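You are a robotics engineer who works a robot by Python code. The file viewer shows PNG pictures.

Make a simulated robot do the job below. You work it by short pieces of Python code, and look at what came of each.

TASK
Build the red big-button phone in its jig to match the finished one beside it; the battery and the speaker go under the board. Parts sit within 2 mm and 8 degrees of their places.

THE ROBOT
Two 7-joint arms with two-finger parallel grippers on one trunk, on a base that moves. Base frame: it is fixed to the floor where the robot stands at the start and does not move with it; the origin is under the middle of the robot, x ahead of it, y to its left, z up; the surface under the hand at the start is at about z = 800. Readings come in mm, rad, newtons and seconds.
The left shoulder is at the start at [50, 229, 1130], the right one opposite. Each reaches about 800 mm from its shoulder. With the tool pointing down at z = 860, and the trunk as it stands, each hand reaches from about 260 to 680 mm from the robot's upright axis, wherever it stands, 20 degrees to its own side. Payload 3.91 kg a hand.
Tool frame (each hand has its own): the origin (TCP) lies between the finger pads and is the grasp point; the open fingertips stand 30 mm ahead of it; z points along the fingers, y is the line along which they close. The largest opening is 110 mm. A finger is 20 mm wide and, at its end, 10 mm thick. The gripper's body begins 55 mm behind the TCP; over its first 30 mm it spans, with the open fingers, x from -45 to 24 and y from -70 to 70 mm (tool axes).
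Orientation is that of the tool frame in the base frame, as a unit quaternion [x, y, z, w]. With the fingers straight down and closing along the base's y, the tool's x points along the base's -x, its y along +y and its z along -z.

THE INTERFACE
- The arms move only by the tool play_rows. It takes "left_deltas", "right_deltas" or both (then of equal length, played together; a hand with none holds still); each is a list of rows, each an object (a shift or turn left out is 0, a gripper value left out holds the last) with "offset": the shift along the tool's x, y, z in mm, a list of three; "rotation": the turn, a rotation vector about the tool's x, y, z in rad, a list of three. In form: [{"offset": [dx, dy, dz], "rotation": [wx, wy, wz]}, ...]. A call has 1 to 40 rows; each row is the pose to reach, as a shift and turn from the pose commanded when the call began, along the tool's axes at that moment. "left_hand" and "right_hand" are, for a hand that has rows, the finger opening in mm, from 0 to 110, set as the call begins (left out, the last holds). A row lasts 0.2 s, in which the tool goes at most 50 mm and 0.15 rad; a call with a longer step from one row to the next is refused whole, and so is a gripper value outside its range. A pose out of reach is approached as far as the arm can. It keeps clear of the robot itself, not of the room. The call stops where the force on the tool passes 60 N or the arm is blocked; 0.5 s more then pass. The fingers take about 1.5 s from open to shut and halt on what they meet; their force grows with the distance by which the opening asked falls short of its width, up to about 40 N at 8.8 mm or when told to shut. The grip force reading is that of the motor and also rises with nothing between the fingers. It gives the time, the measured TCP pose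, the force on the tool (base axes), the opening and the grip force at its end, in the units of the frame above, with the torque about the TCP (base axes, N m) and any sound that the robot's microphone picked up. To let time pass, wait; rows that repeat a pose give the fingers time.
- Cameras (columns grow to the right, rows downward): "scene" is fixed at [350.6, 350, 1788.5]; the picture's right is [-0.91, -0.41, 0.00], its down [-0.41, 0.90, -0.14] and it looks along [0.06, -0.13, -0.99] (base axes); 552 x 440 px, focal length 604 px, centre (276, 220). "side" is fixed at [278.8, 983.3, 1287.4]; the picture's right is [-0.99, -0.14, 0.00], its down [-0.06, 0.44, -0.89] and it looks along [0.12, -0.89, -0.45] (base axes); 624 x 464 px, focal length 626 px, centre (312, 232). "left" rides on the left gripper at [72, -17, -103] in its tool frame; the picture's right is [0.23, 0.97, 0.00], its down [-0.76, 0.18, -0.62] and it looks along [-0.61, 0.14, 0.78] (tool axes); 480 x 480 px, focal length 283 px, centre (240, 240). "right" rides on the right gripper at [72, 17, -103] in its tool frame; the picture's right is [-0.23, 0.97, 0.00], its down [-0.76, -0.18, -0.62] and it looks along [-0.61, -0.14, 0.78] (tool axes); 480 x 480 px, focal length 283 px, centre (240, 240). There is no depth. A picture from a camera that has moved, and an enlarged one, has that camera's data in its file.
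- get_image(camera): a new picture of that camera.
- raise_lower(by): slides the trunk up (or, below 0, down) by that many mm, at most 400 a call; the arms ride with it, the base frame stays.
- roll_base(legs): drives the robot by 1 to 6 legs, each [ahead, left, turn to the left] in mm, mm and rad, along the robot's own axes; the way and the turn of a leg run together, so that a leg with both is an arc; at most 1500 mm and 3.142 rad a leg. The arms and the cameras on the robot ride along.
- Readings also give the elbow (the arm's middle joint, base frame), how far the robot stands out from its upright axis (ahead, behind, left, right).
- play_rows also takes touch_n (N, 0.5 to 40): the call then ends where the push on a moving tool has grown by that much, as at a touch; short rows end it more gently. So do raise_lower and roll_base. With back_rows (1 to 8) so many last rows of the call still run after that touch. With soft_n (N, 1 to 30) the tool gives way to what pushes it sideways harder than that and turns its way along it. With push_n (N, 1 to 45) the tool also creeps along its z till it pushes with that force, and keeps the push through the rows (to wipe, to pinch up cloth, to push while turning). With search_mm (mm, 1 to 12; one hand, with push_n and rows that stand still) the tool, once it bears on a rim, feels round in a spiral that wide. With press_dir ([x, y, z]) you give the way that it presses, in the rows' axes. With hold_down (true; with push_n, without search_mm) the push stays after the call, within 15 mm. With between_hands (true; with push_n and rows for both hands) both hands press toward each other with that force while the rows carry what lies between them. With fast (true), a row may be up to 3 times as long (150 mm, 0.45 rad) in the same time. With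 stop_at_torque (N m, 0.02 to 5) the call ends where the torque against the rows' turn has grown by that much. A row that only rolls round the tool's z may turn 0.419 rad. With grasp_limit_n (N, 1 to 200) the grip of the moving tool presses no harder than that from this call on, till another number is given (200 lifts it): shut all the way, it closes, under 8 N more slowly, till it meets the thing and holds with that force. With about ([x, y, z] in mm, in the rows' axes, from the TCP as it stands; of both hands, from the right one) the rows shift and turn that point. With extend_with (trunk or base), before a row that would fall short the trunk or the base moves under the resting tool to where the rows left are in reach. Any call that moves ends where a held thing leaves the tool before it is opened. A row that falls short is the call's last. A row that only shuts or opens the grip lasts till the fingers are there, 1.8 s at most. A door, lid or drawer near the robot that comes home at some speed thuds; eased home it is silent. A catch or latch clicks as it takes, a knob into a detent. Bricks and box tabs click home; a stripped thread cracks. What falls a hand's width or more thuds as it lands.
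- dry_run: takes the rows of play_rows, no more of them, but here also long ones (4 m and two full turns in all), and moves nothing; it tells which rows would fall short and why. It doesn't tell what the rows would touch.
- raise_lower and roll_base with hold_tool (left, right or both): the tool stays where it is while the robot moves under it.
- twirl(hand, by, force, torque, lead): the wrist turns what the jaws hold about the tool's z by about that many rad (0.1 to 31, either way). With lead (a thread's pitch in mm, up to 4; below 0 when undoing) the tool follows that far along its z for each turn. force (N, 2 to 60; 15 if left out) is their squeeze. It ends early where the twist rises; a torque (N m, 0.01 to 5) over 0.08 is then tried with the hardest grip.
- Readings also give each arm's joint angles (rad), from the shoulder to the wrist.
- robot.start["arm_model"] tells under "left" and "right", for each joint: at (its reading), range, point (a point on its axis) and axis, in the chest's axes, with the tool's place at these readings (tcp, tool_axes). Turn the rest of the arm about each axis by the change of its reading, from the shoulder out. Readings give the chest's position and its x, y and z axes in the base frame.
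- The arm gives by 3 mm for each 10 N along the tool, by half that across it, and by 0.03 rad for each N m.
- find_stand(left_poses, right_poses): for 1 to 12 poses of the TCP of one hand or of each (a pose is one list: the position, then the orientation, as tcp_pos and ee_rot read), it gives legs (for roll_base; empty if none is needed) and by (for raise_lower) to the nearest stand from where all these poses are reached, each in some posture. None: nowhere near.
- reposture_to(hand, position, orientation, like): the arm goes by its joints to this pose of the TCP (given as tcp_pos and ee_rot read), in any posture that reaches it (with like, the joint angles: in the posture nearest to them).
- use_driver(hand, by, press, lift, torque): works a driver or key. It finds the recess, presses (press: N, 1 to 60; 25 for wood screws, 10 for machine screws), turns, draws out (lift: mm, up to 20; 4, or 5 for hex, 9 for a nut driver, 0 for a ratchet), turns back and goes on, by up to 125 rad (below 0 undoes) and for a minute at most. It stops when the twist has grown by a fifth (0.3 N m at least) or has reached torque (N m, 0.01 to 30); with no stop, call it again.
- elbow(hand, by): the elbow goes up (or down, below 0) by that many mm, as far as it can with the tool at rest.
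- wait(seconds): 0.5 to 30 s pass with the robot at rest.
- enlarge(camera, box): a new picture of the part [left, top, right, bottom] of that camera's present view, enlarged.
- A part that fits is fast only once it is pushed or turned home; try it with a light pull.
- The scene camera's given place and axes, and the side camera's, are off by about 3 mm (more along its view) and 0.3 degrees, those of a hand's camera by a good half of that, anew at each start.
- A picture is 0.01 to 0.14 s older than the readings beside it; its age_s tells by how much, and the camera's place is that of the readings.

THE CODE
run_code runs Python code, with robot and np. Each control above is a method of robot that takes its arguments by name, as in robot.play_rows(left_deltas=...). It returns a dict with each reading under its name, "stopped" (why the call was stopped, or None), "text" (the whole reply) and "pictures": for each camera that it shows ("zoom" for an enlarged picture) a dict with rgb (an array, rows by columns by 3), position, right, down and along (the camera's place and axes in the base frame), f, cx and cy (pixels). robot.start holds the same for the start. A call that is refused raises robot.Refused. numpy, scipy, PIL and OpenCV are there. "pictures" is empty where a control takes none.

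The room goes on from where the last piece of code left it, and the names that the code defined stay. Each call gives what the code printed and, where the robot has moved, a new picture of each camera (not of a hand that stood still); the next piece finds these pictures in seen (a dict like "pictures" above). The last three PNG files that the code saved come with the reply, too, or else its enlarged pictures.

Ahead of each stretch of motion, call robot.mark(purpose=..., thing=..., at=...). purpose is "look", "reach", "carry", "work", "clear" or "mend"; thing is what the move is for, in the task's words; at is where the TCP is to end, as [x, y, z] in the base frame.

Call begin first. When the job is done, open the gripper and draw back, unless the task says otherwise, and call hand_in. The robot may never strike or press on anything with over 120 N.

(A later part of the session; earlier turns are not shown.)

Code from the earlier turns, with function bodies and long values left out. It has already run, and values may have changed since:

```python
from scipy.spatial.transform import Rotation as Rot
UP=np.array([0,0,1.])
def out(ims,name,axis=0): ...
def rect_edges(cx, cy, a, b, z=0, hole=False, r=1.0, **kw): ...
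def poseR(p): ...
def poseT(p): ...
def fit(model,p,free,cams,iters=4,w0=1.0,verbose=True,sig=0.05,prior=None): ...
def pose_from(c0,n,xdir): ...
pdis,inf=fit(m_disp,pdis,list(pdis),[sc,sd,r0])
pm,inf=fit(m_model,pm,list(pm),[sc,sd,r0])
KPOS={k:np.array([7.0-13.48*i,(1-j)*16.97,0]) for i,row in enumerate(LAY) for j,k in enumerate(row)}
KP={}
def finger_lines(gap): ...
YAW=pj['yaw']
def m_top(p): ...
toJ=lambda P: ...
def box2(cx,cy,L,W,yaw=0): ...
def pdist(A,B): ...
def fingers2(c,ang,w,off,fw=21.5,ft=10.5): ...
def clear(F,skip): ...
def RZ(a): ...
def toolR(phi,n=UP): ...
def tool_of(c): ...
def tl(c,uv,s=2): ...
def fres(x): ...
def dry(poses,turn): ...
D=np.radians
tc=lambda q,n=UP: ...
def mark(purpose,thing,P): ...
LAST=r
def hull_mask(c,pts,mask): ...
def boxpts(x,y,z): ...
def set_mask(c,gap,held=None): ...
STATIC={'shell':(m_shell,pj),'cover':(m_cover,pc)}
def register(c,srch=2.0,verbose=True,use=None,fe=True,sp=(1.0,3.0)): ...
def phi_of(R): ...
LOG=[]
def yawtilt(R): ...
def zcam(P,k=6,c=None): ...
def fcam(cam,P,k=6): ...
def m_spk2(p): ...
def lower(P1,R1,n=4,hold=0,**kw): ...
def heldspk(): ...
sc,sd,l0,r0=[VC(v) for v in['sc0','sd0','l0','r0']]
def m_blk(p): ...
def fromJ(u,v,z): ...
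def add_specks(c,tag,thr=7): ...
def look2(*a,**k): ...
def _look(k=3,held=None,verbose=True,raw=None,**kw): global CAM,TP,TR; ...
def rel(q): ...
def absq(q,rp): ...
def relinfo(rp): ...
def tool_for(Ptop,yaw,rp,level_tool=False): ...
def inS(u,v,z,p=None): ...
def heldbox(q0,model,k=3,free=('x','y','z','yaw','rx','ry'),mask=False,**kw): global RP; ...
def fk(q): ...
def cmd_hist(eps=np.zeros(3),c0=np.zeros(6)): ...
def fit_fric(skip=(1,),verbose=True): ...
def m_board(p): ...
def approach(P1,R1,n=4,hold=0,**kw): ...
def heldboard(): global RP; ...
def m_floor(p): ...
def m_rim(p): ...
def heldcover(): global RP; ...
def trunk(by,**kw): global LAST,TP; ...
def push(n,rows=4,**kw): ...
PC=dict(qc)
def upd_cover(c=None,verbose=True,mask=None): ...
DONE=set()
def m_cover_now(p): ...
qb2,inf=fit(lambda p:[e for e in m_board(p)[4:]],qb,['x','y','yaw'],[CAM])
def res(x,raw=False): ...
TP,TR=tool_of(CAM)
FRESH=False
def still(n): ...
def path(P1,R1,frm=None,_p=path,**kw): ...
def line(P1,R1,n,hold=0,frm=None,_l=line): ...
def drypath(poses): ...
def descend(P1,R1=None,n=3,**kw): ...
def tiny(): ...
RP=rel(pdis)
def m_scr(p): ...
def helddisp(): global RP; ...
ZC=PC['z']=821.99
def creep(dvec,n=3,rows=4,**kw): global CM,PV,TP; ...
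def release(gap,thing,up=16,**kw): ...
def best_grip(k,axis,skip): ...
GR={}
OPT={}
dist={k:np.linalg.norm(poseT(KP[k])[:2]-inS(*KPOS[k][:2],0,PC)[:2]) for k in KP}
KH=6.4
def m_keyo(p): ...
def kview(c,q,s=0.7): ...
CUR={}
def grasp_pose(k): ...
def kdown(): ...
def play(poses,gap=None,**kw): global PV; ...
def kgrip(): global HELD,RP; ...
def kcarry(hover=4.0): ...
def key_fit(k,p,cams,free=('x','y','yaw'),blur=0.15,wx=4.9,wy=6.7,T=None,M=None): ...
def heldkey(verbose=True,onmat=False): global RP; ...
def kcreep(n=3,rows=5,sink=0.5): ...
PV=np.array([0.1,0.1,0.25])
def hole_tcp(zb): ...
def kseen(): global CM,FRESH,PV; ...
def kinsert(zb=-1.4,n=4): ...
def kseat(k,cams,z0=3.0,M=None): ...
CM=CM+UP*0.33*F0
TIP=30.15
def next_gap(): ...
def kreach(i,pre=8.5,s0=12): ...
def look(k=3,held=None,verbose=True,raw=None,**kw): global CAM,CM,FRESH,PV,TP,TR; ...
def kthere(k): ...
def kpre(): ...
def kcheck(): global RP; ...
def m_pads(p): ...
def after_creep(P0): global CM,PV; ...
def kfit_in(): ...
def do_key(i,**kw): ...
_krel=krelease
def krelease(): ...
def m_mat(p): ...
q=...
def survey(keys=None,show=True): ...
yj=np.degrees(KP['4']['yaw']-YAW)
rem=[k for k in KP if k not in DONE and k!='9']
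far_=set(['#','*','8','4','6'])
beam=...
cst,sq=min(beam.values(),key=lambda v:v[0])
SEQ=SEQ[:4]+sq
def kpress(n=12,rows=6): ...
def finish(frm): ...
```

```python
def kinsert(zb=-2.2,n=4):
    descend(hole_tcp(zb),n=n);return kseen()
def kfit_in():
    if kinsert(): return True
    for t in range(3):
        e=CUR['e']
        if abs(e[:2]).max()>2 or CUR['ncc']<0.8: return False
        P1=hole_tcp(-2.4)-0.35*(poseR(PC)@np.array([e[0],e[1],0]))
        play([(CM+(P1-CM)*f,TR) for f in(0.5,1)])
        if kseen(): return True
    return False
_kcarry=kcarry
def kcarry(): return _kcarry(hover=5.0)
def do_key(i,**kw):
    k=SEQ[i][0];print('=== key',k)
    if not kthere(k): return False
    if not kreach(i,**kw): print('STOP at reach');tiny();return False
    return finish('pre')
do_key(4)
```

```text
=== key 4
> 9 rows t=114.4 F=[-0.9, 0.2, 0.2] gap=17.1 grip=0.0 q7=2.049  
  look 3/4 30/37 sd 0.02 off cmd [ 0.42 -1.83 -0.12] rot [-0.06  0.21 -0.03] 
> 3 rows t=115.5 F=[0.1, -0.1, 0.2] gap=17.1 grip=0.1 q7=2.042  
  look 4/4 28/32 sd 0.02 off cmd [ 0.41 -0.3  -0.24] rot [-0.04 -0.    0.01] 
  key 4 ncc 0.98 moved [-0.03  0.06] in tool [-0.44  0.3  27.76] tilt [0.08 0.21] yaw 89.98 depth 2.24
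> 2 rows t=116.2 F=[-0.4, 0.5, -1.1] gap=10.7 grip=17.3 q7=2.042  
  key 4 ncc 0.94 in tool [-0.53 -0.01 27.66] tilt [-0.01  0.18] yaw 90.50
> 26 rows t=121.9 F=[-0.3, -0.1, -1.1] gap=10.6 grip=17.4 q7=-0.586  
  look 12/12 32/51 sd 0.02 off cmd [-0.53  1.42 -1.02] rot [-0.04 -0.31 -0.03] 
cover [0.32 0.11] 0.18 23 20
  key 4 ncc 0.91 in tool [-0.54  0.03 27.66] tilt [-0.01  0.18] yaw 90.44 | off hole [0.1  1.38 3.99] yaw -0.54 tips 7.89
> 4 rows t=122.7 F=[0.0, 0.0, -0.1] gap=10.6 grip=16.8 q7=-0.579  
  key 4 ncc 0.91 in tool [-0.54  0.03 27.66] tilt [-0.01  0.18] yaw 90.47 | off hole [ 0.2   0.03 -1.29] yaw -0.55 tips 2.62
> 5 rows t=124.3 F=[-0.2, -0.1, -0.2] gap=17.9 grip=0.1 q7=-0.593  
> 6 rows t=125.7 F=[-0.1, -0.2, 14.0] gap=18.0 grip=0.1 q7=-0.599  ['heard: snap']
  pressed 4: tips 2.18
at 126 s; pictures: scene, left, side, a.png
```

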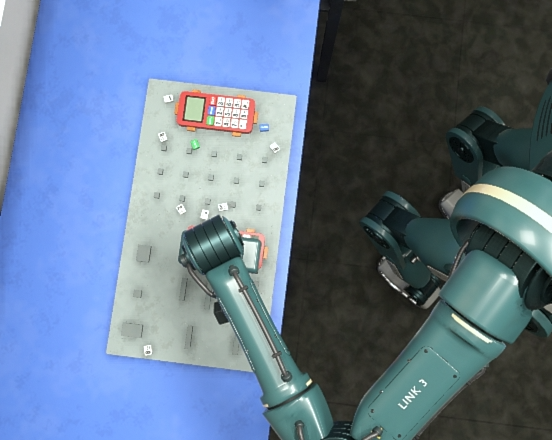

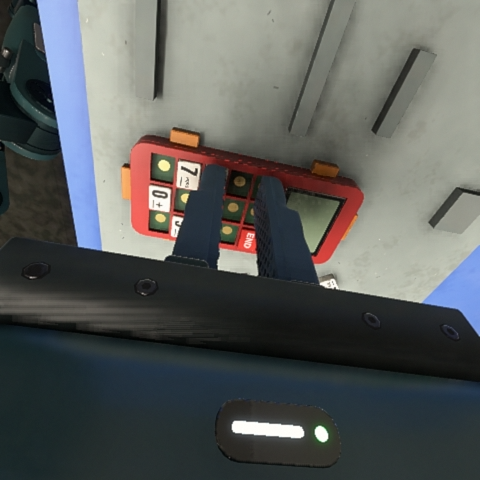

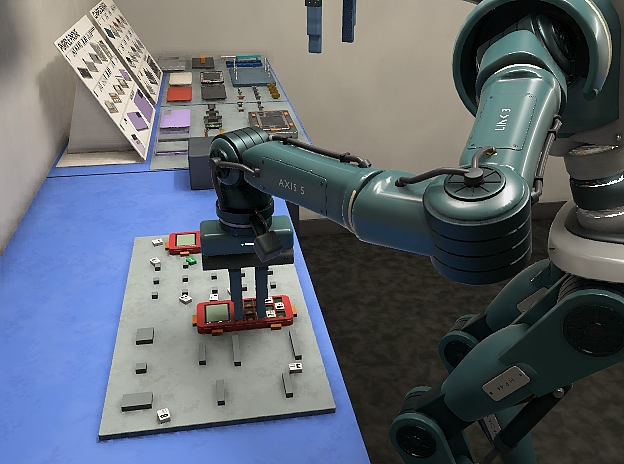

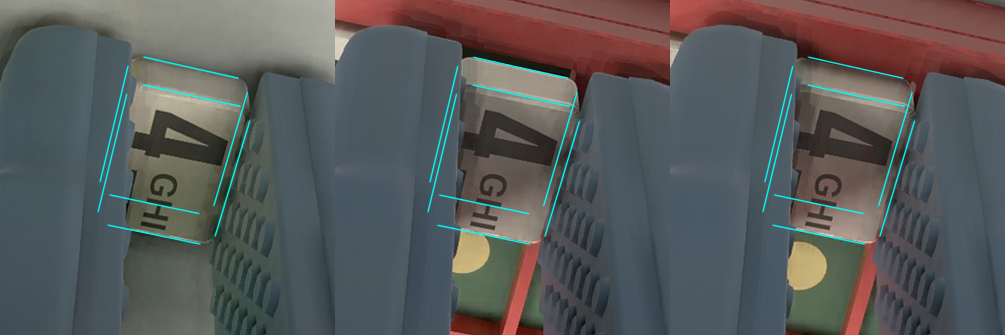

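```python
print(LAST['left_elbow'],LAST['left_joint angles'])
do_key(5);print(LAST['left_elbow'])
```

```text
[206.2, 485.8, 1055.5] [-0.658, 1.255, 0.529, 2.035, 1.281, -1.543, -0.599]
=== key 8
> 10 rows t=128.1 F=[-0.2, -1.2, 0.0] gap=17.9 grip=0.1 q7=-0.977  
  look 6/6 21/21 sd 0.04 off cmd [-0.69  2.33  0.72] rot [-0.06  0.3  -0.05] 
> 3 rows t=129.0 F=[0.1, -0.5, -0.9] gap=17.9 grip=0.0 q7=-0.967  
  look 6/6 17/18 sd 0.04 off cmd [ 0.8  -1.04 -0.47] rot [ 0.11 -0.    0.02] 
  key 8 ncc 0.97 moved [-0.01  0.03] in tool [ 1.24  0.01 27.53] tilt [ 0.2  -0.22] yaw 90.20 depth 2.47
> 2 rows t=130.0 F=[0.3, 0.1, 0.8] gap=10.8 grip=14.6 q7=-0.967  
  key 8 ncc 0.94 in tool [ 1.11 -0.02 27.51] tilt [ 0.13 -0.2 ] yaw 89.98
> 11 rows t=132.7 F=[-0.4, -0.2, -0.1] gap=10.8 grip=14.1 q7=-0.482  
  look 13/13 40/47 sd 0.03 off cmd [ 0.61 -1.05 -0.91] rot [ 0.08 -0.14  0.06] 
cover [0.31 0.11] 0.13 45 41
  key 8 ncc 0.95 in tool [ 1.1  -0.01 27.51] tilt [ 0.13 -0.2 ] yaw 89.97 | off hole [ 0.31 -1.06  4.09] yaw 0.11 tips 7.85
> 4 rows t=133.7 F=[-0.5, 0.4, 1.0] gap=10.8 grip=14.3 q7=-0.485  
  key 8 ncc 0.95 in tool [ 1.1  -0.01 27.51] tilt [ 0.13 -0.2 ] yaw 89.99 | off hole [ 0.05 -0.1  -1.08] yaw 0.11 tips 2.68
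> 5 rows t=135.4 F=[0.3, -1.0, -0.2] gap=16.8 grip=0.0 q7=-0.515  
> 6 rows t=136.8 F=[-2.8, 1.3, 11.4] gap=17.0 grip=0.0 q7=-0.513  ['heard: snap']
  pressed 8: tips 2.40
[210.6, 483.0, 1056.7]
at 137 s; pictures: scene, left, side, a.png
```

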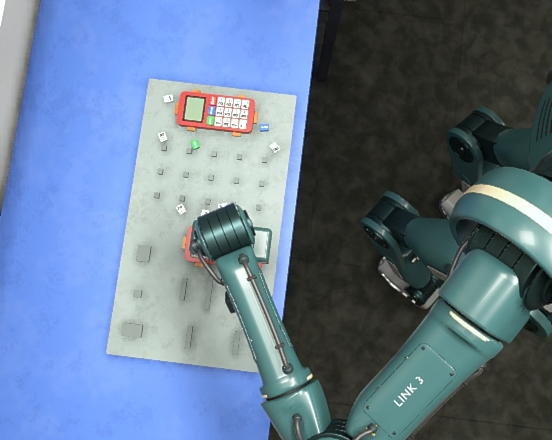

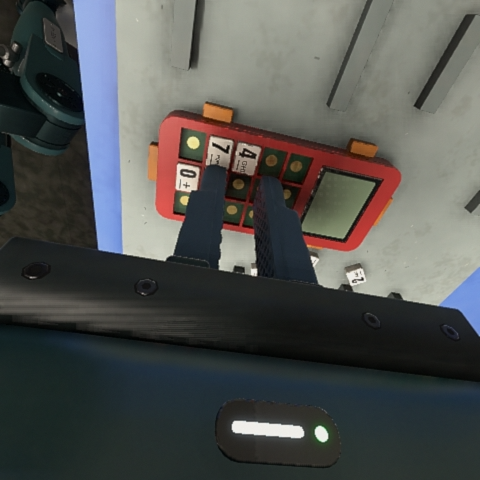

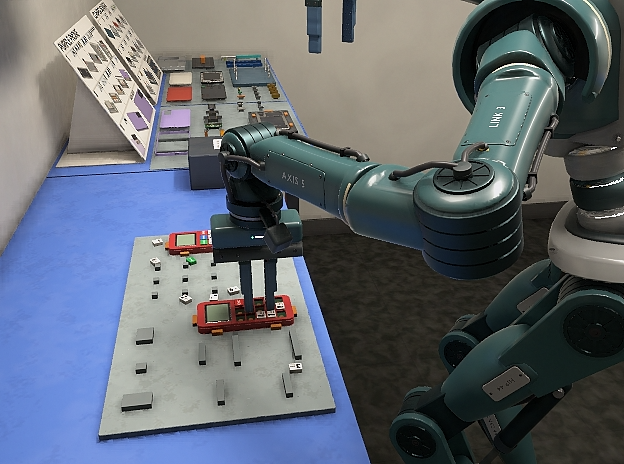

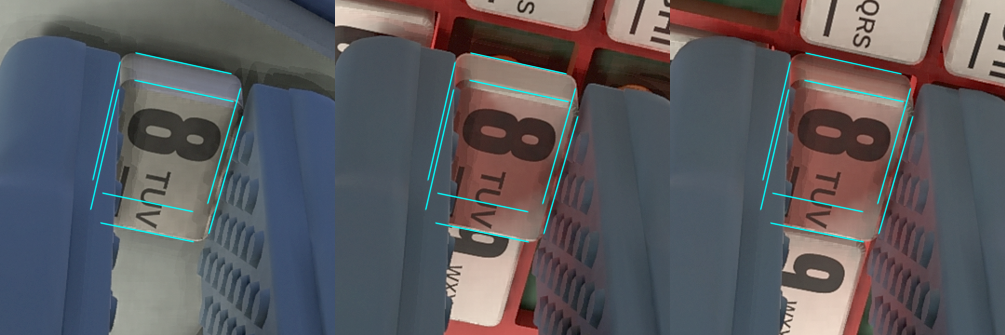

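```python
do_key(6);print(LAST['left_elbow'])
```

```text
=== key *
> 7 rows t=138.5 F=[-0.3, 0.4, 0.1] gap=16.5 grip=0.1 q7=-0.595  
  look 5/6 36/55 sd 0.02 off cmd [0.7  0.49 0.41] rot [0.03 0.03 0.32] 
> 3 rows t=139.4 F=[0.5, 0.3, 0.4] gap=16.5 grip=0.0 q7=-0.59  
  look 6/6 27/48 sd 0.02 off cmd [-1.05  0.93  0.87] rot [-0.04 -0.03 -0.03] 
  key * ncc 0.97 moved [-0.02 -0.  ] in tool [-1.11  0.84 28.87] tilt [-0.   -0.01] yaw -89.57 depth 1.13
STOP at down
[318.6, 437.2, 1183.7]
at 139 s; pictures: scene, left, side, a.png
```

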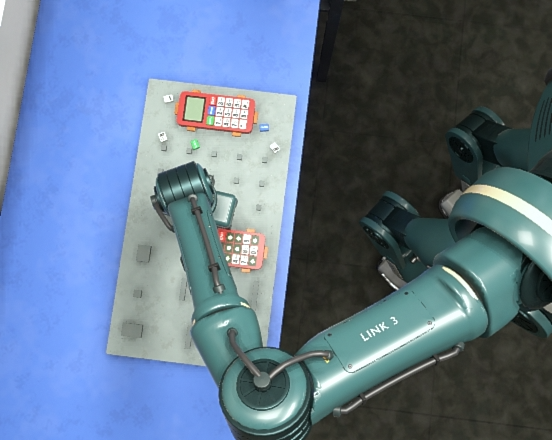

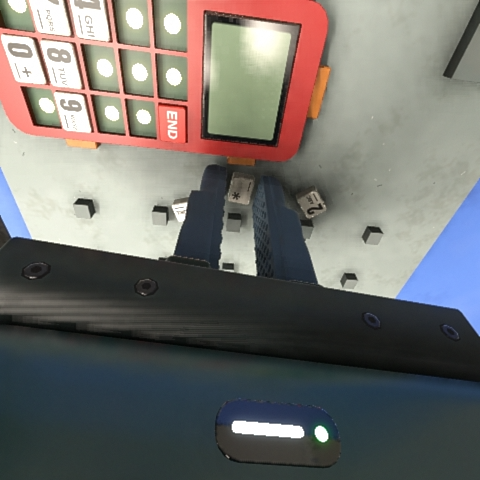

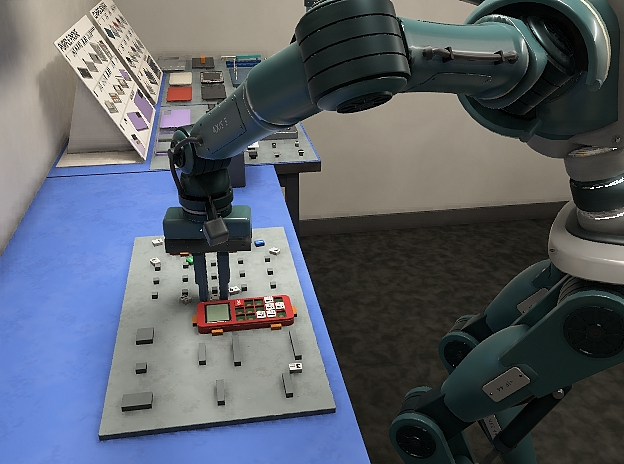

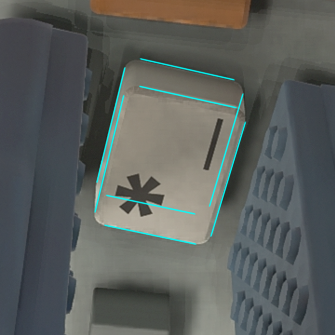

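```python
def kadjust():
    for t in range(2):
        dep=30-RP[0][2]
        if not CAM['good'] or not(0.3<dep<4.2): return False
        P1=CUR['Pg']+UP*(-0.3 if dep<2 else 0.1);play([(P1,TR)])
        if kcheck(): return True
    return False
def kdown():
    descend(CUR['Pg']-UP*0.1);return kcheck() or kadjust()
kadjust() and finish('grip');print(LAST['left_elbow'])
```

```text
> 1 rows t=140.0 F=[-0.6, 0.2, -0.6] gap=16.5 grip=0.1 q7=-0.59  
  look 6/6 31/48 sd 0.02 off cmd [-0.88  1.08 -0.53] rot [-0.03 -0.04  0.  ] 
  key * ncc 0.98 moved [-0.  0.] in tool [-1.2   0.65 27.17] tilt [-0.04  0.03] yaw -89.57 depth 2.83
> 2 rows t=141.2 F=[0.2, -0.7, 0.2] gap=10.9 grip=15.9 q7=-0.59  
  key * ncc 0.92 in tool [-1.27  0.14 27.22] tilt [0.01 0.04] yaw -90.54
left hand would fall short: row 26, 27, 28, 29 (row 26: joint 1, 7 at its end (1 is at the shoulder); short by 2.0 mm and 0.698 rad; another posture of the arm reaches the last pose; with extend_with the robot looks for a place from which the rows are in reach)
Traceback (most recent call last):
  File "code97", line 11, in <module>
    kadjust() and finish('grip');print(LAST['left_elbow'])
                  ~~~~~~^^^^^^^^
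  File "code93", line 26, in finish
    if not f(): print('STOP at',name);return False
           ~^^
  File "code94", line 14, in kcarry
    def kcarry(): return _kcarry(hover=5.0)
                         ~~~~~~~^^^^^^^^^^^
  File "code75", line 37, in kcarry
    if t!='every row is in reach': print(t);raise RuntimeError('reach')
                                            ^^^^^^^^^^^^^^^^^^^^^^^^^^^
RuntimeError: reach
at 141 s; pictures: scene, left, side, a.png
```

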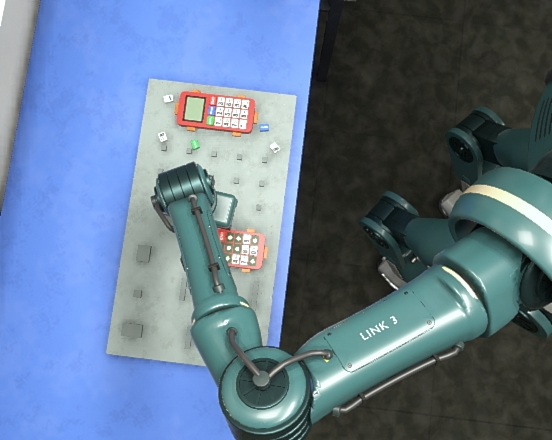

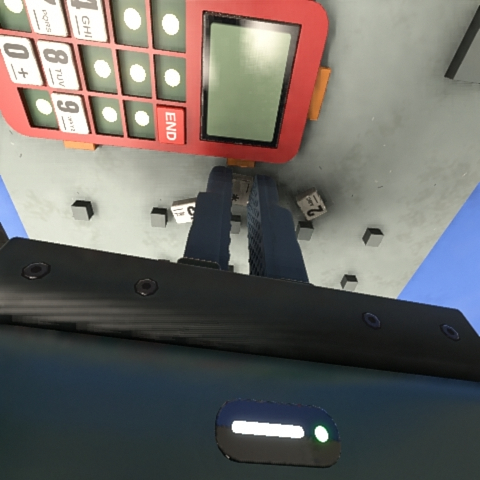

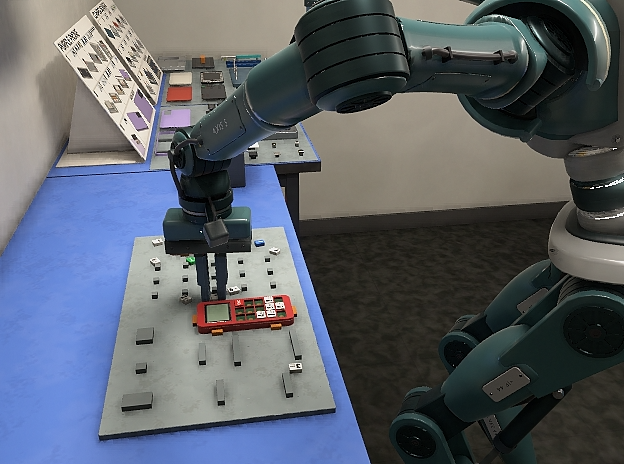

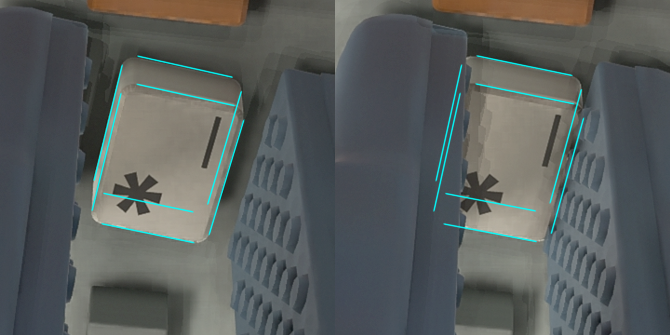

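```python
def mkrows(poses):
    rows=[];prev=np.zeros(3)
    for p,R in poses:
        rv=Rot.from_matrix(TR.T@R).as_rotvec();a=np.linalg.norm(rv)
        if a>2 and np.linalg.norm(rv*(1-2*np.pi/a)-prev)<np.linalg.norm(rv-prev): rv=rv*(1-2*np.pi/a)
        prev=rv;f=lambda v:[0.0 if abs(x)<1e-7 else float(x) for x in v]
        rows.append(dict(offset=f(TR.T@(p-CM)),rotation=f(rv)))
    return rows
def drypath(poses): return robot.dry_run(left_deltas=mkrows(poses))['text'].split('\nat ')[0]
def play(poses,gap=None,quiet=False,**kw):
    global TP,TR,LAST,CM,PV,FRESH
    rows=mkrows(poses)
    if gap is not None: kw['left_hand']=float(gap)
    r=robot.play_rows(left_deltas=rows,**kw);LAST=r
    LOG.append(dict(frm=(CM.copy(),TR.copy()),to=poses[-1],n=len(rows),r={k:v for k,v in r.items() if k!='pictures'}))
    dist=np.linalg.norm(poses[-1][0]-CM)
    if max(np.linalg.norm(p-CM) for p,_ in poses)>1e-6:
        FRESH=True;PV=PV+0.005+(0.004*dist)**2;CM=np.array(poses[-1][0],float);TP=CM.copy()
    TR=np.array(poses[-1][1])
    extra=[l for l in r['text'].split('\n') if not any(l.startswith(s) for s in('clock','left_','right_','trunk','robot x','stands out','chest','at ','left joints'))]
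    if not quiet: print(f"> {len(rows)} rows t={r['clock']} F={r['left_force']} gap={r['left_finger_gap']} grip={r['left_gripper_force']} q7={r['left_joint angles'][6]}",r['stopped'] or '',extra or '')
    if r['stopped']: raise RuntimeError(r['stopped'])
    return r
k='*';Rl=toolR(D(107.5)+PC['yaw']-D(17.5));P1=inS(KPOS[k][0]+0.03,KPOS[k][1],ZC+KH+5,PC)-Rl@RP[0]
ps=path(P1,Rl,s0=12,h0=18,h1=14,s1=7,vs=9,vmax=38)
print(np.array([r['rotation'] for r in mkrows(ps)])[20:]);print(drypath(ps));tiny()
```

```text
[[ 0.    0.   -2.49]
 [ 0.    0.   -2.62]
 [ 0.    0.   -2.76]
 [ 0.    0.   -2.89]
 [ 0.    0.   -3.02]
 [ 0.    0.   -3.15]
 [ 0.    0.   -3.26]
 [ 0.    0.   -3.26]
 [ 0.    0.   -3.26]]
every row is in reach
at 141 s; pictures: scene, side, a.png
```

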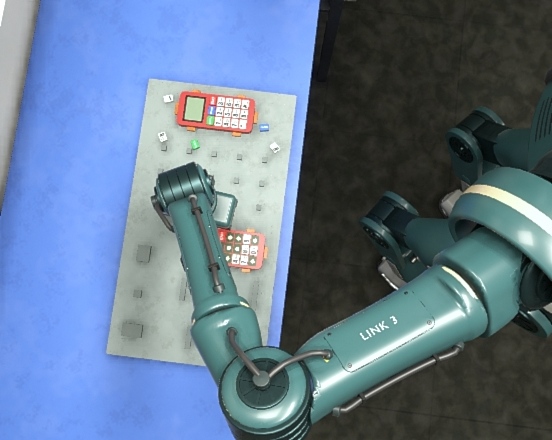

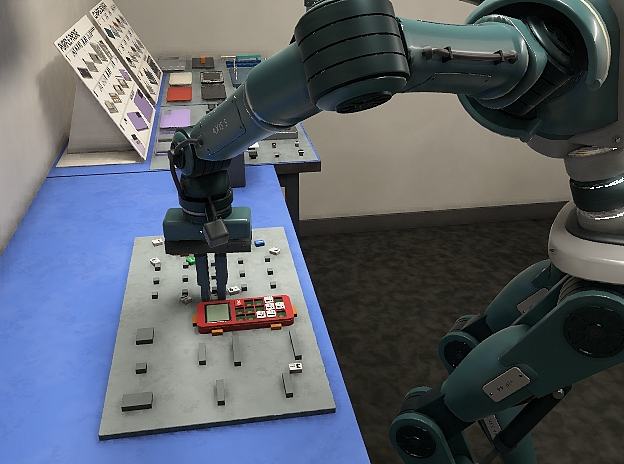

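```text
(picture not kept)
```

```python
finish('carry');print(LAST['left_elbow'])
```

```text
> 29 rows t=147.4 F=[-0.2, -0.2, 0.5] gap=10.8 grip=16.3 q7=2.546  
  look 4/5 30/39 sd 0.05 off cmd [ 0.72  0.5  -1.28] rot [-0.27  0.25 -0.08] 
cover [-0.37  0.01] 0.15 62 60
  key * ncc 0.86 in tool [-1.21  0.13 27.22] tilt [0.01 0.04] yaw -90.16 | off hole [0.61 0.16 3.72] yaw 0.06 tips 7.19
> 4 rows t=148.3 F=[0.2, 0.6, 4.6] gap=10.8 grip=16.5 q7=2.538  
  key * ncc 0.87 in tool [-1.21  0.13 27.22] tilt [0.01 0.04] yaw -90.13 | off hole [ 0.12  1.66 -0.65] yaw -0.01 tips 2.82
> 5 rows t=150.4 F=[-0.4, 0.4, -0.1] gap=20.5 grip=0.0 q7=2.559  
> 6 rows t=151.7 F=[-0.1, 1.8, 11.9] gap=20.5 grip=0.0 q7=2.555  ['heard: snap, pop']
  pressed *: tips 2.07
[153.5, 469.0, 987.5]
at 152 s; pictures: scene, left, side, a.png
```

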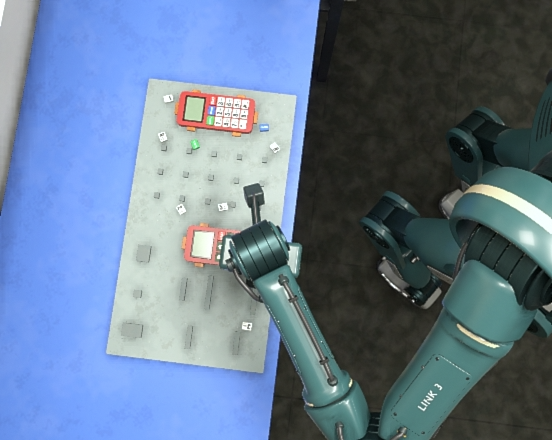

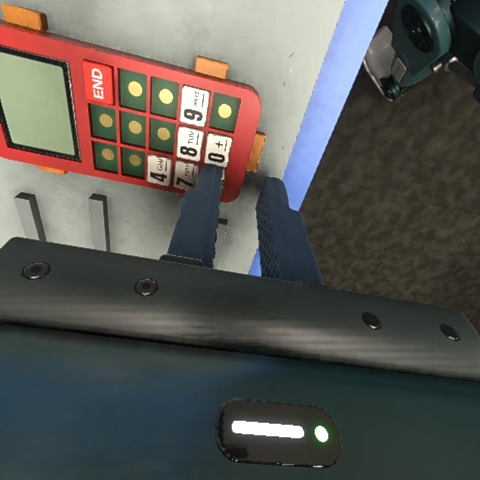

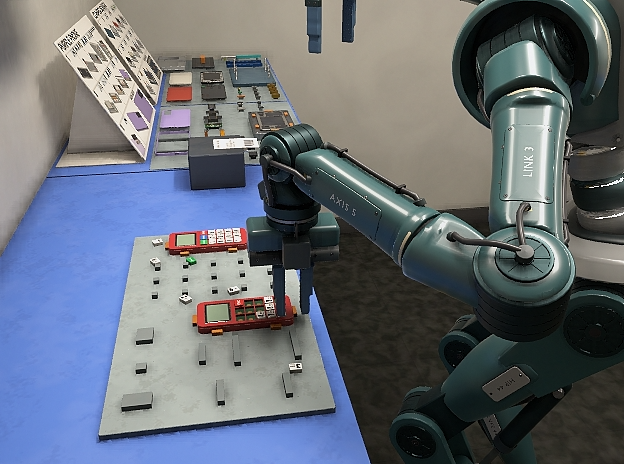

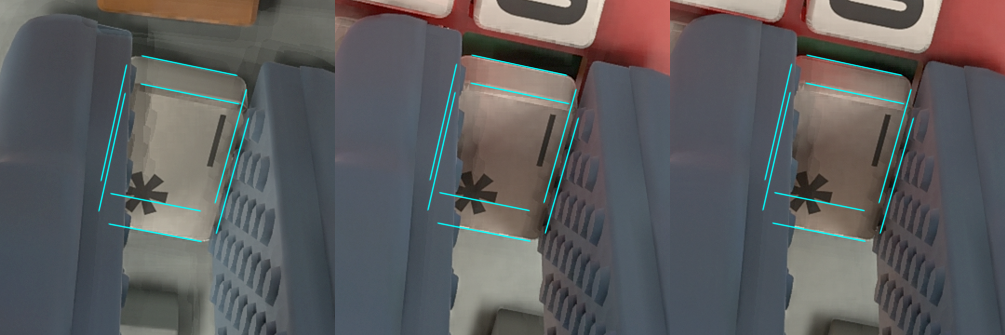

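```python
_kseen=kseen
def kseen(): return _kseen() and abs(CUR['e'][:2]).max()<0.95
def kfit_in():
    if kinsert(): return True
    for t in range(3):
        e=CUR['e']
        if abs(e[:2]).max()>2.5 or CUR['ncc']<0.75: return False
        P1=hole_tcp(-2.2)-0.3*(poseR(PC)@np.array([e[0],e[1],0]))
        play([(CM+(P1-CM)*f,TR) for f in(0.5,1)])
        if kseen(): return True
    return False
print(kthere('#') and kreach(7));survey();
```

```text
> 10 rows t=154.2 F=[0.4, -0.4, -0.5] gap=20.5 grip=0.1 q7=2.258  
  look 12/13 7/11 sd 0.07 off cmd [-1.23  0.92 -0.54] rot [ 0.04  0.43 -0.15] 
True
cover z -0.0 [-0.25 -0.19] 104
display [ 0.17 -0.3  -0.22] yaw 0.19 40
board [ 0.13 -0.26 -4.17] yaw -0.11 88
   END ncc 0.98 [ 0.01 -0.25  2.3 ] yaw 0.2
   4 ncc 0.98 [ 0.08 -0.2   2.3 ] yaw -0.2
   7 ncc 0.72 [ 0.1 -0.2  2.3] yaw 0.1
   8 ncc 0.86 [ 0.06 -0.19  2.28] yaw 0.1
   9 ncc 0.98 [ 0.02 -0.17  2.3 ] yaw 0.2
   * ncc 0.65 [-0.22 -2.91  0.45] yaw 1.2
   0 ncc 0.50 [0.22 1.35 3.29] yaw 1.0
at 154 s; pictures: scene, left, side, a.png
```

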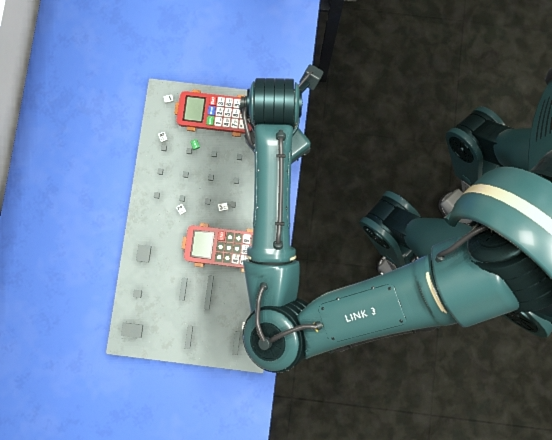

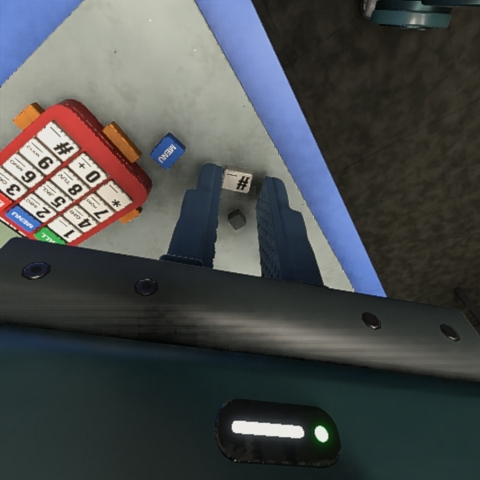

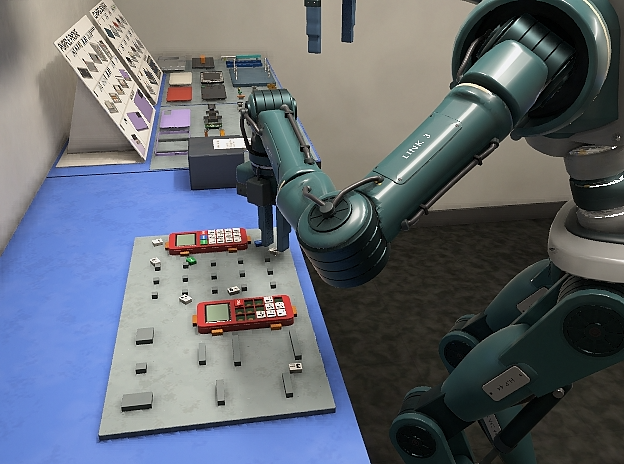

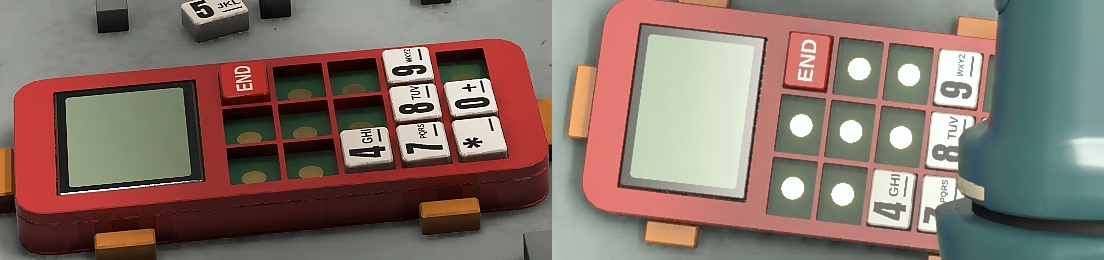

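```python
r=finish('pre')
print(r, DONE)
tiny()
```

```text
> 3 rows t=155.0 F=[-0.6, -0.4, 0.7] gap=20.5 grip=0.2 q7=2.257  
  look 11/11 5/9 sd 0.09 off cmd [-1.53 -0.53  0.97] rot [0.02 0.08 0.08] 
  key # ncc 0.99 moved [0.04 0.01] in tool [-1.29 -1.39 28.85] tilt [0.18 0.48] yaw 179.96 depth 1.15
> 1 rows t=155.6 F=[0.2, 0.1, -0.4] gap=20.5 grip=0.1 q7=2.253  
  look 10/10 4/8 sd 0.09 off cmd [-0.72 -0.29 -0.19] rot [-0.01 -0.06  0.  ] 
  key # ncc 0.98 moved [0.03 0.01] in tool [-0.68 -0.73 27.51] tilt [0.16 0.43] yaw 179.97 depth 2.49
> 2 rows t=156.5 F=[0.2, 0.4, -0.3] gap=14.4 grip=10.3 q7=2.253  
  key # ncc 0.95 in tool [-1.35  0.14 27.6 ] tilt [0.08 0.56] yaw 178.90
> 10 rows t=158.7 F=[0.5, 0.5, 0.0] gap=14.4 grip=10.8 q7=1.258  
  look 8/16 39/73 sd 0.02 off cmd [ 0.46 -1.09 -0.7 ] rot [-0.24  0.21 -0.08] 
cover [-0.25 -0.19] 0.15 9 8
  key # ncc 0.98 in tool [-1.33  0.15 27.6 ] tilt [0.08 0.56] yaw 178.84 | off hole [-0.05 -1.25  4.29] yaw 1.08 tips 8.15
> 4 rows t=159.7 F=[-1.5, 0.3, 3.4] gap=14.4 grip=9.4 q7=1.262  
  key # ncc 0.98 in tool [-1.33  0.14 27.6 ] tilt [0.08 0.56] yaw 178.87 | off hole [ 0.09 -0.37 -1.4 ] yaw 1.17 tips 2.46
> 5 rows t=161.7 F=[0.4, -0.6, 0.3] gap=20.4 grip=0.0 q7=1.29  
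> 6 rows t=163.1 F=[1.5, -0.7, 11.1] gap=20.3 grip=0.1 q7=1.295  ['heard: snap, snap']
  pressed #: tips 2.21
True {'8', '*', '#', '7', '4', '0', 'END', '9'}
at 163 s; pictures: scene, left, side, a.png
```

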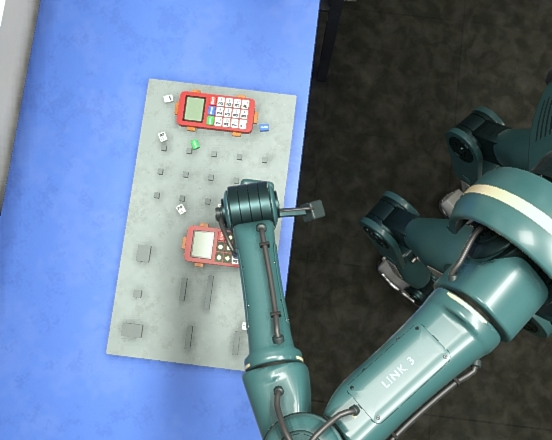

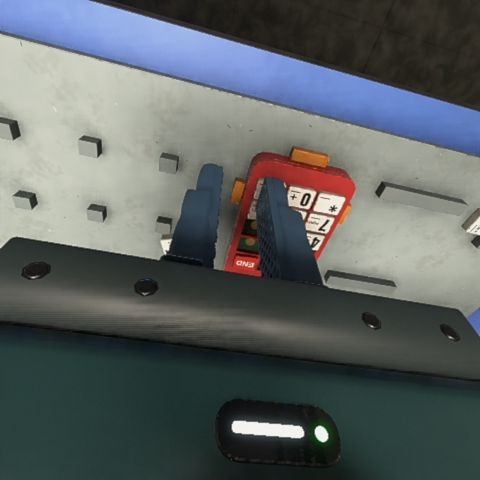

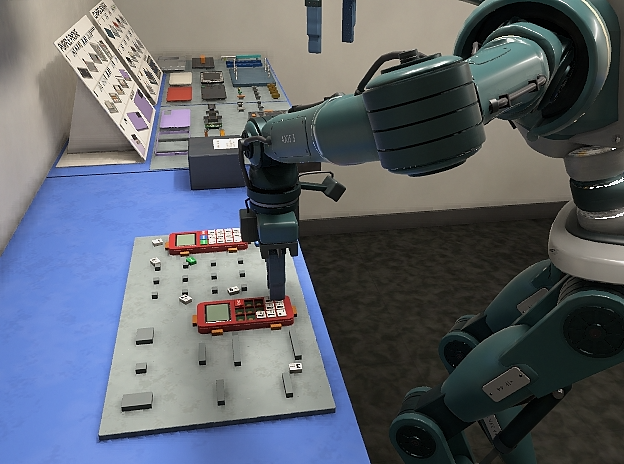

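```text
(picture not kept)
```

```python
r=do_key(8)
print(r, DONE)
tiny()
```

```text
=== key 6
> 13 rows t=166.0 F=[0.8, 0.1, 0.3] gap=17.2 grip=0.1 q7=-0.157  
  look 9/9 44/56 sd 0.03 off cmd [-0.1  -2.31 -1.13] rot [-0.29 -0.07 -0.13] 
> 3 rows t=166.8 F=[0.1, 0.1, 0.1] gap=17.2 grip=0.0 q7=-0.164  
  look 3/6 48/55 sd 0.03 off cmd [-0.3   0.78 -0.07] rot [0.07 0.05 0.13] 
  key 6 ncc 0.98 moved [-0.06  0.1 ] in tool [-0.56 -0.25 27.83] tilt [-0.17 -0.14] yaw -90.09 depth 2.17
> 2 rows t=168.0 F=[-0.5, 0.3, -0.6] gap=11.1 grip=15.4 q7=-0.164  
  key 6 ncc 0.97 in tool [-0.68  0.07 27.75] tilt [-0.16 -0.15] yaw -90.00
> 24 rows t=173.1 F=[-0.2, 0.3, -0.3] gap=11.1 grip=15.5 q7=2.749  
  look 9/11 31/59 sd 0.03 off cmd [0.67 2.06 0.55] rot [-0.36  0.11 -0.02] 
cover [-0.26  0.02] 0.08 28 23
  key 6 ncc 0.93 in tool [-0.69  0.07 27.75] tilt [-0.16 -0.15] yaw -89.88 | off hole [1.19 1.4  5.55] yaw -0.07 tips 9.55
> 4 rows t=174.1 F=[-1.3, 0.5, 3.3] gap=11.1 grip=15.9 q7=2.758  
  key 6 ncc 0.93 in tool [-0.7   0.07 27.75] tilt [-0.16 -0.15] yaw -89.89 | off hole [-0.45  0.25 -1.45] yaw -0.24 tips 2.56
> 5 rows t=175.8 F=[-0.1, -0.3, 0.1] gap=17.9 grip=0.0 q7=2.717  
> 6 rows t=177.2 F=[-3.0, 0.9, 12.5] gap=18.0 grip=0.5 q7=2.719  ['heard: snap']
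  pressed 6: tips 2.26
True {'8', '*', '#', '6', '7', '4', '0', 'END', '9'}
at 177 s; pictures: scene, left, side, a.png
```

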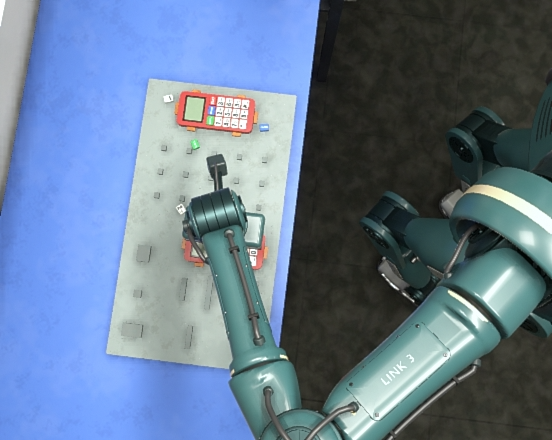

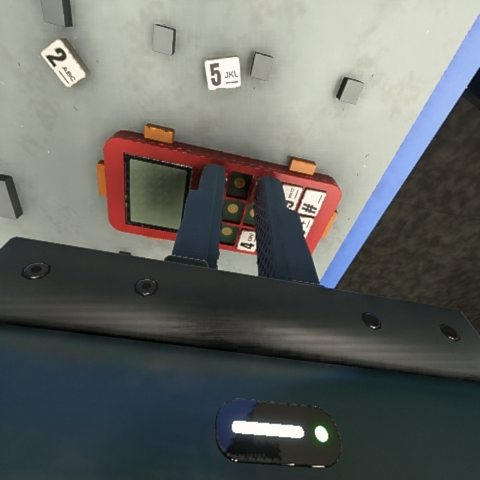

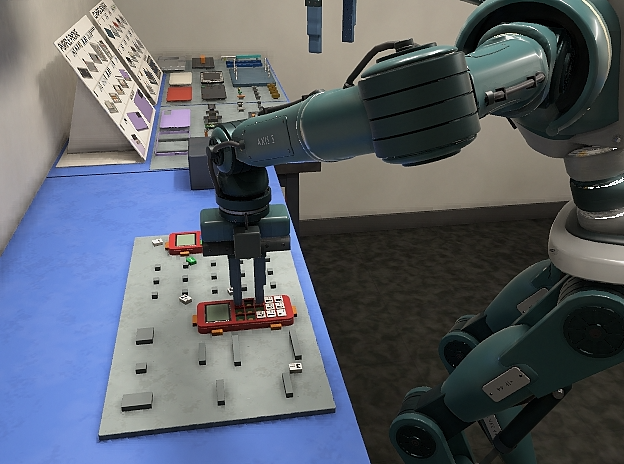

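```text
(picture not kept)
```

```python
r=do_key(9,pre=12)
print(r, DONE)
tiny()
```

```text
=== key 1
> 14 rows t=180.3 F=[0.6, -0.7, 0.1] gap=17.7 grip=0.1 q7=1.262  
  look 5/9 43/61 sd 0.05 off cmd [-0.77 -0.92  0.76] rot [-0.01  0.35  0.32] 
> 3 rows t=181.2 F=[0.6, -0.1, -0.5] gap=17.7 grip=0.1 q7=1.251  
  look 4/5 39/53 sd 0.07 off cmd [ 0.16 -0.04 -0.88] rot [0.08 0.03 0.06] 
  key 1 ncc 0.99 moved [-0.09  0.09] in tool [ 5.99  0.16 27.05] tilt [0.25 0.29] yaw 90.58 depth 2.95
> 2 rows t=182.4 F=[-1.0, 0.0, -0.7] gap=10.5 grip=15.4 q7=1.251  
  key 1 ncc 0.97 in tool [ 5.77 -0.   26.86] tilt [0.33 0.35] yaw 89.08
> 19 rows t=186.6 F=[-1.1, -0.4, -0.1] gap=10.5 grip=15.6 q7=-0.511  
  look 13/13 34/50 sd 0.02 off cmd [ 2.05  1.06 -1.05] rot [-0.   -0.49 -0.38] 
cover [-0.24 -0.24] 0.03 19 15
  key 1 ncc 0.96 in tool [ 5.76  0.04 26.86] tilt [0.33 0.35] yaw 88.72 | off hole [2.57 0.18 3.94] yaw 0.88 tips 7.04
> 4 rows t=187.5 F=[-1.1, 0.9, 4.9] gap=10.5 grip=14.5 q7=-0.503  
  key 1 ncc 0.96 in tool [ 5.76  0.04 26.86] tilt [0.33 0.35] yaw 88.80 | off hole [ 0.63  0.65 -0.51] yaw 0.89 tips 2.59
> 2 rows t=188.1 F=[0.6, 1.9, 6.6] gap=10.5 grip=15.7 q7=-0.501  
  key 1 ncc 0.96 in tool [ 5.76  0.04 26.86] tilt [0.33 0.35] yaw 88.80 | off hole [ 0.67  0.6  -0.62] yaw 0.89 tips 2.47
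> 5 rows t=190.2 F=[-0.9, -0.1, 0.1] gap=17.7 grip=0.1 q7=-0.552  
> 6 rows t=191.7 F=[-1.3, 1.3, 11.5] gap=17.5 grip=0.6 q7=-0.555  ['heard: snap']
  pressed 1: tips 2.30
True {'8', '*', '#', '6', '1', '7', '4', '0', 'END', '9'}
at 192 s; pictures: scene, left, side, a.png
```

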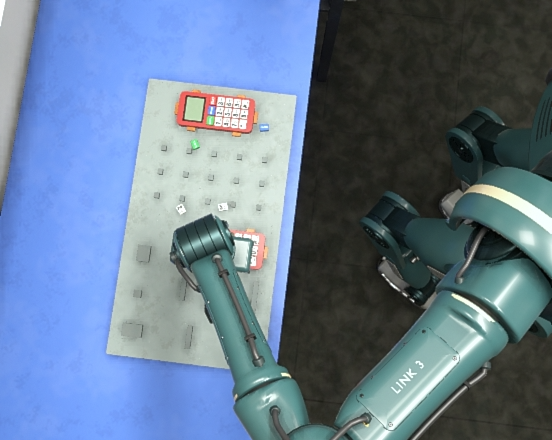

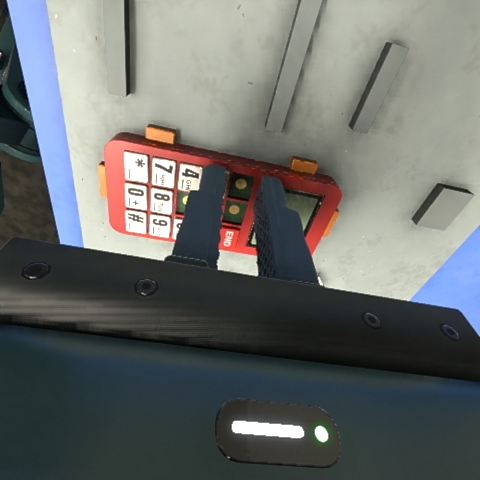

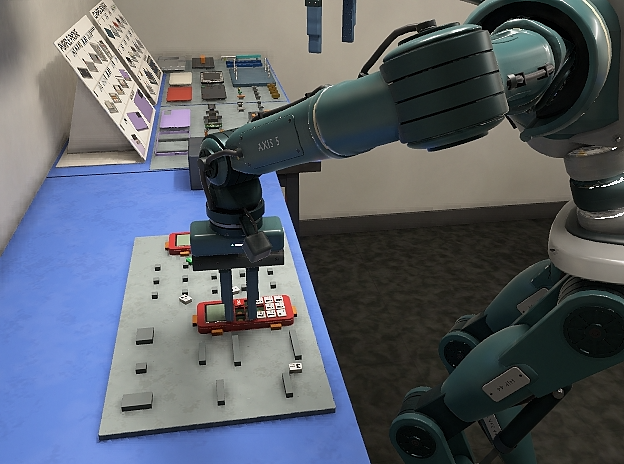

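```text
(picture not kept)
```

```python
r=do_key(10)
print(r, DONE)
tiny()
```

```text
=== key 2
> 10 rows t=194.0 F=[-0.2, 0.8, -1.1] gap=17.7 grip=0.1 q7=0.089  
  look 7/7 39/59 sd 0.02 off cmd [-1.02 -1.13  0.6 ] rot [-0.13 -0.27 -0.04] 
> 3 rows t=194.9 F=[0.1, -0.5, 0.1] gap=17.7 grip=0.0 q7=0.08  
  look 6/6 36/50 sd 0.02 off cmd [-0.81  0.55 -0.76] rot [ 0.06  0.01 -0.02] 
  key 2 ncc 0.98 moved [0.01 0.  ] in tool [-5.86 -0.04 27.16] tilt [-0.25  0.08] yaw -90.09 depth 2.84
> 2 rows t=196.1 F=[0.0, 1.1, -0.4] gap=10.9 grip=6.4 q7=0.084  
  key 2 ncc 0.97 in tool [-6.07  0.03 27.2 ] tilt [-0.29  0.09] yaw -90.30
> 23 rows t=201.1 F=[0.6, 0.2, -0.1] gap=10.8 grip=6.5 q7=2.677  
  look 5/8 33/58 sd 0.03 off cmd [-0.54  1.5  -0.75] rot [-0.24  0.59  0.07] 
cover [-0.32 -0.29] -0.07 29 21
  key 2 ncc 0.95 in tool [-6.09  0.03 27.2 ] tilt [-0.29  0.09] yaw -90.27 | off hole [-0.43  1.68  4.25] yaw 0.39 tips 7.69
> 4 rows t=202.1 F=[-0.7, 0.5, 3.1] gap=10.8 grip=6.5 q7=2.681  
  key 2 ncc 0.95 in tool [-6.09  0.03 27.2 ] tilt [-0.29  0.09] yaw -90.27 | off hole [ 0.6   0.01 -0.83] yaw 0.35 tips 2.63
> 5 rows t=203.8 F=[-0.4, 0.1, 0.6] gap=20.2 grip=0.1 q7=2.625  
> 6 rows t=205.2 F=[-1.9, 1.0, 12.4] gap=20.3 grip=0.6 q7=2.625  ['heard: snap']
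  pressed 2: tips 2.20
True {'8', '*', '#', '6', '1', '7', '4', '0', '2', 'END', '9'}
at 205 s; pictures: scene, left, side, a.png
```

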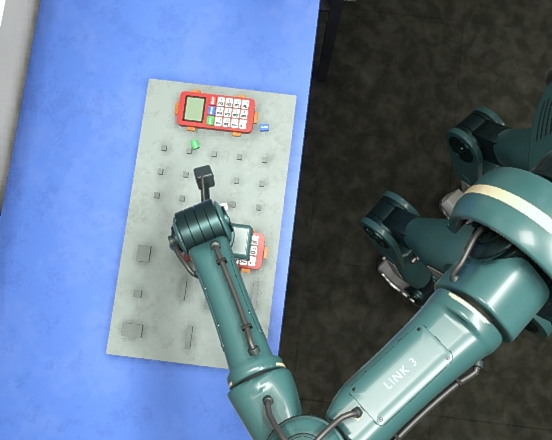

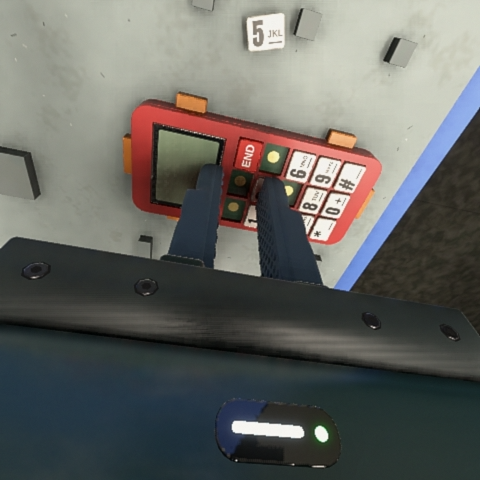

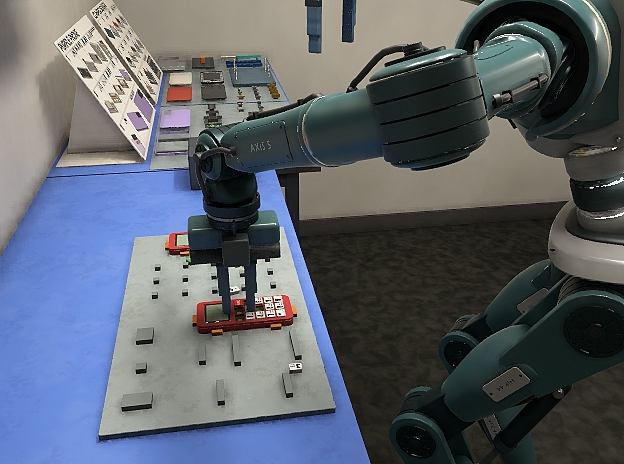

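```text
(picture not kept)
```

```python
r=do_key(11)
print(r, DONE)
tiny()
```

```text
=== key CALL
> 13 rows t=208.3 F=[0.3, -0.4, -0.3] gap=19.9 grip=0.1 q7=1.599  
  look 6/10 49/80 sd 0.02 off cmd [-2.46  0.64  0.46] rot [ 0.36 -0.13  0.02] 
> 3 rows t=209.3 F=[0.8, -0.5, 0.1] gap=19.9 grip=0.1 q7=1.587  
  look 7/10 40/76 sd 0.03 off cmd [ 0.98 -0.23  0.89] rot [-0.07  0.09  0.06] 
  key CALL ncc 0.97 moved [-0.03  0.08] in tool [-1.38  0.14 28.8 ] tilt [-0.23  0.18] yaw -179.88 depth 1.20
> 1 rows t=209.5 F=[0.3, 0.2, -1.1] gap=19.9 grip=0.0 q7=1.587  
  look 7/11 39/74 sd 0.02 off cmd [ 1.01 -0.27  0.85] rot [ 0.04 -0.04 -0.01] 
  key CALL ncc 0.97 moved [-0.02  0.08] in tool [-1.38  0.18 28.55] tilt [-0.28  0.18] yaw -179.89 depth 1.45
> 2 rows t=210.9 F=[-0.4, 0.8, 0.5] gap=14.5 grip=8.6 q7=1.587  
  key CALL ncc 0.96 in tool [-1.71  0.02 28.54] tilt [-0.26  0.18] yaw 179.98
> 10 rows t=213.3 F=[0.1, -0.1, 0.0] gap=14.5 grip=8.0 q7=1.023  
  look 11/12 53/78 sd 0.02 off cmd [ 0.9  -1.34  0.01] rot [-0.24 -0.26  0.05] 
cover [ 0.4  -0.31] -0.05 25 22
  key CALL ncc 0.97 in tool [-1.71  0.03 28.54] tilt [-0.26  0.18] yaw -179.98 | off hole [ 0.55 -1.73  5.02] yaw 0.02 tips 9.79
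> 4 rows t=214.2 F=[0.3, -0.2, 3.3] gap=14.5 grip=8.1 q7=1.023  
  key CALL ncc 0.97 in tool [-1.71  0.02 28.54] tilt [-0.26  0.18] yaw -179.97 | off hole [ 0.38  0.66 -1.39] yaw 0.04 tips 3.38
> 5 rows t=215.9 F=[0.4, 0.4, 0.5] gap=20.3 grip=0.0 q7=0.976  
> 6 rows t=217.3 F=[-0.1, 1.9, 12.5] gap=20.4 grip=0.0 q7=0.974  ['heard: snap']
  pressed CALL: tips 2.31
True {'8', '*', '#', '6', '1', 'CALL', '7', '4', '0', '2', 'END', '9'}
at 217 s; pictures: scene, left, side, a.png
```

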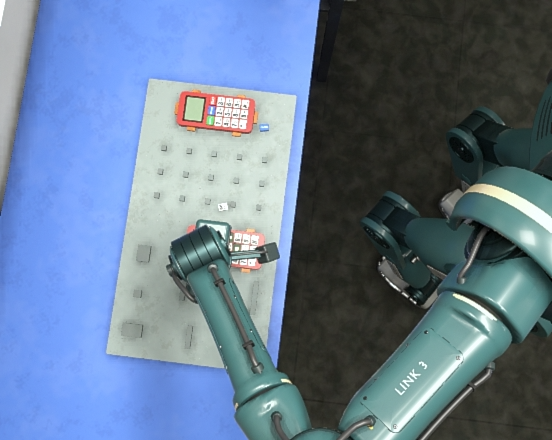

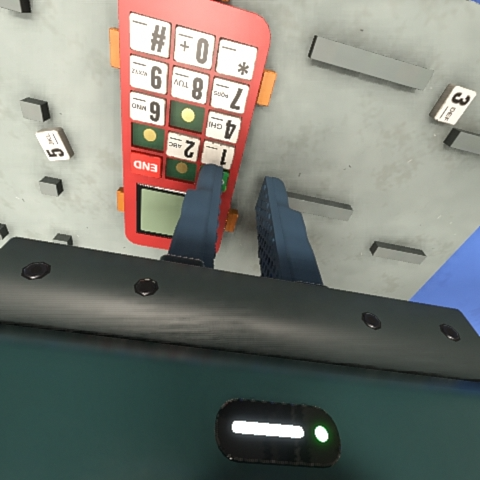

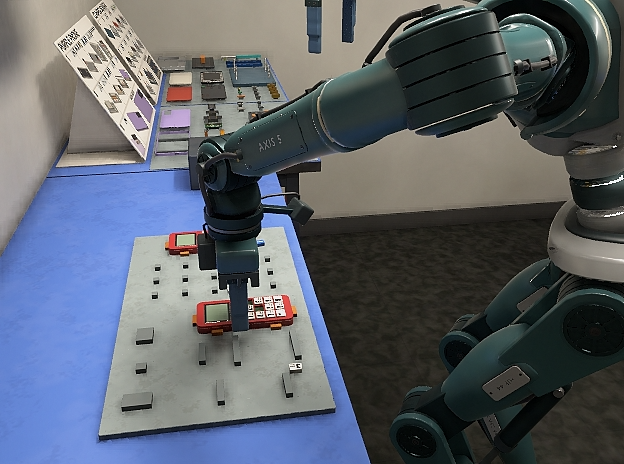

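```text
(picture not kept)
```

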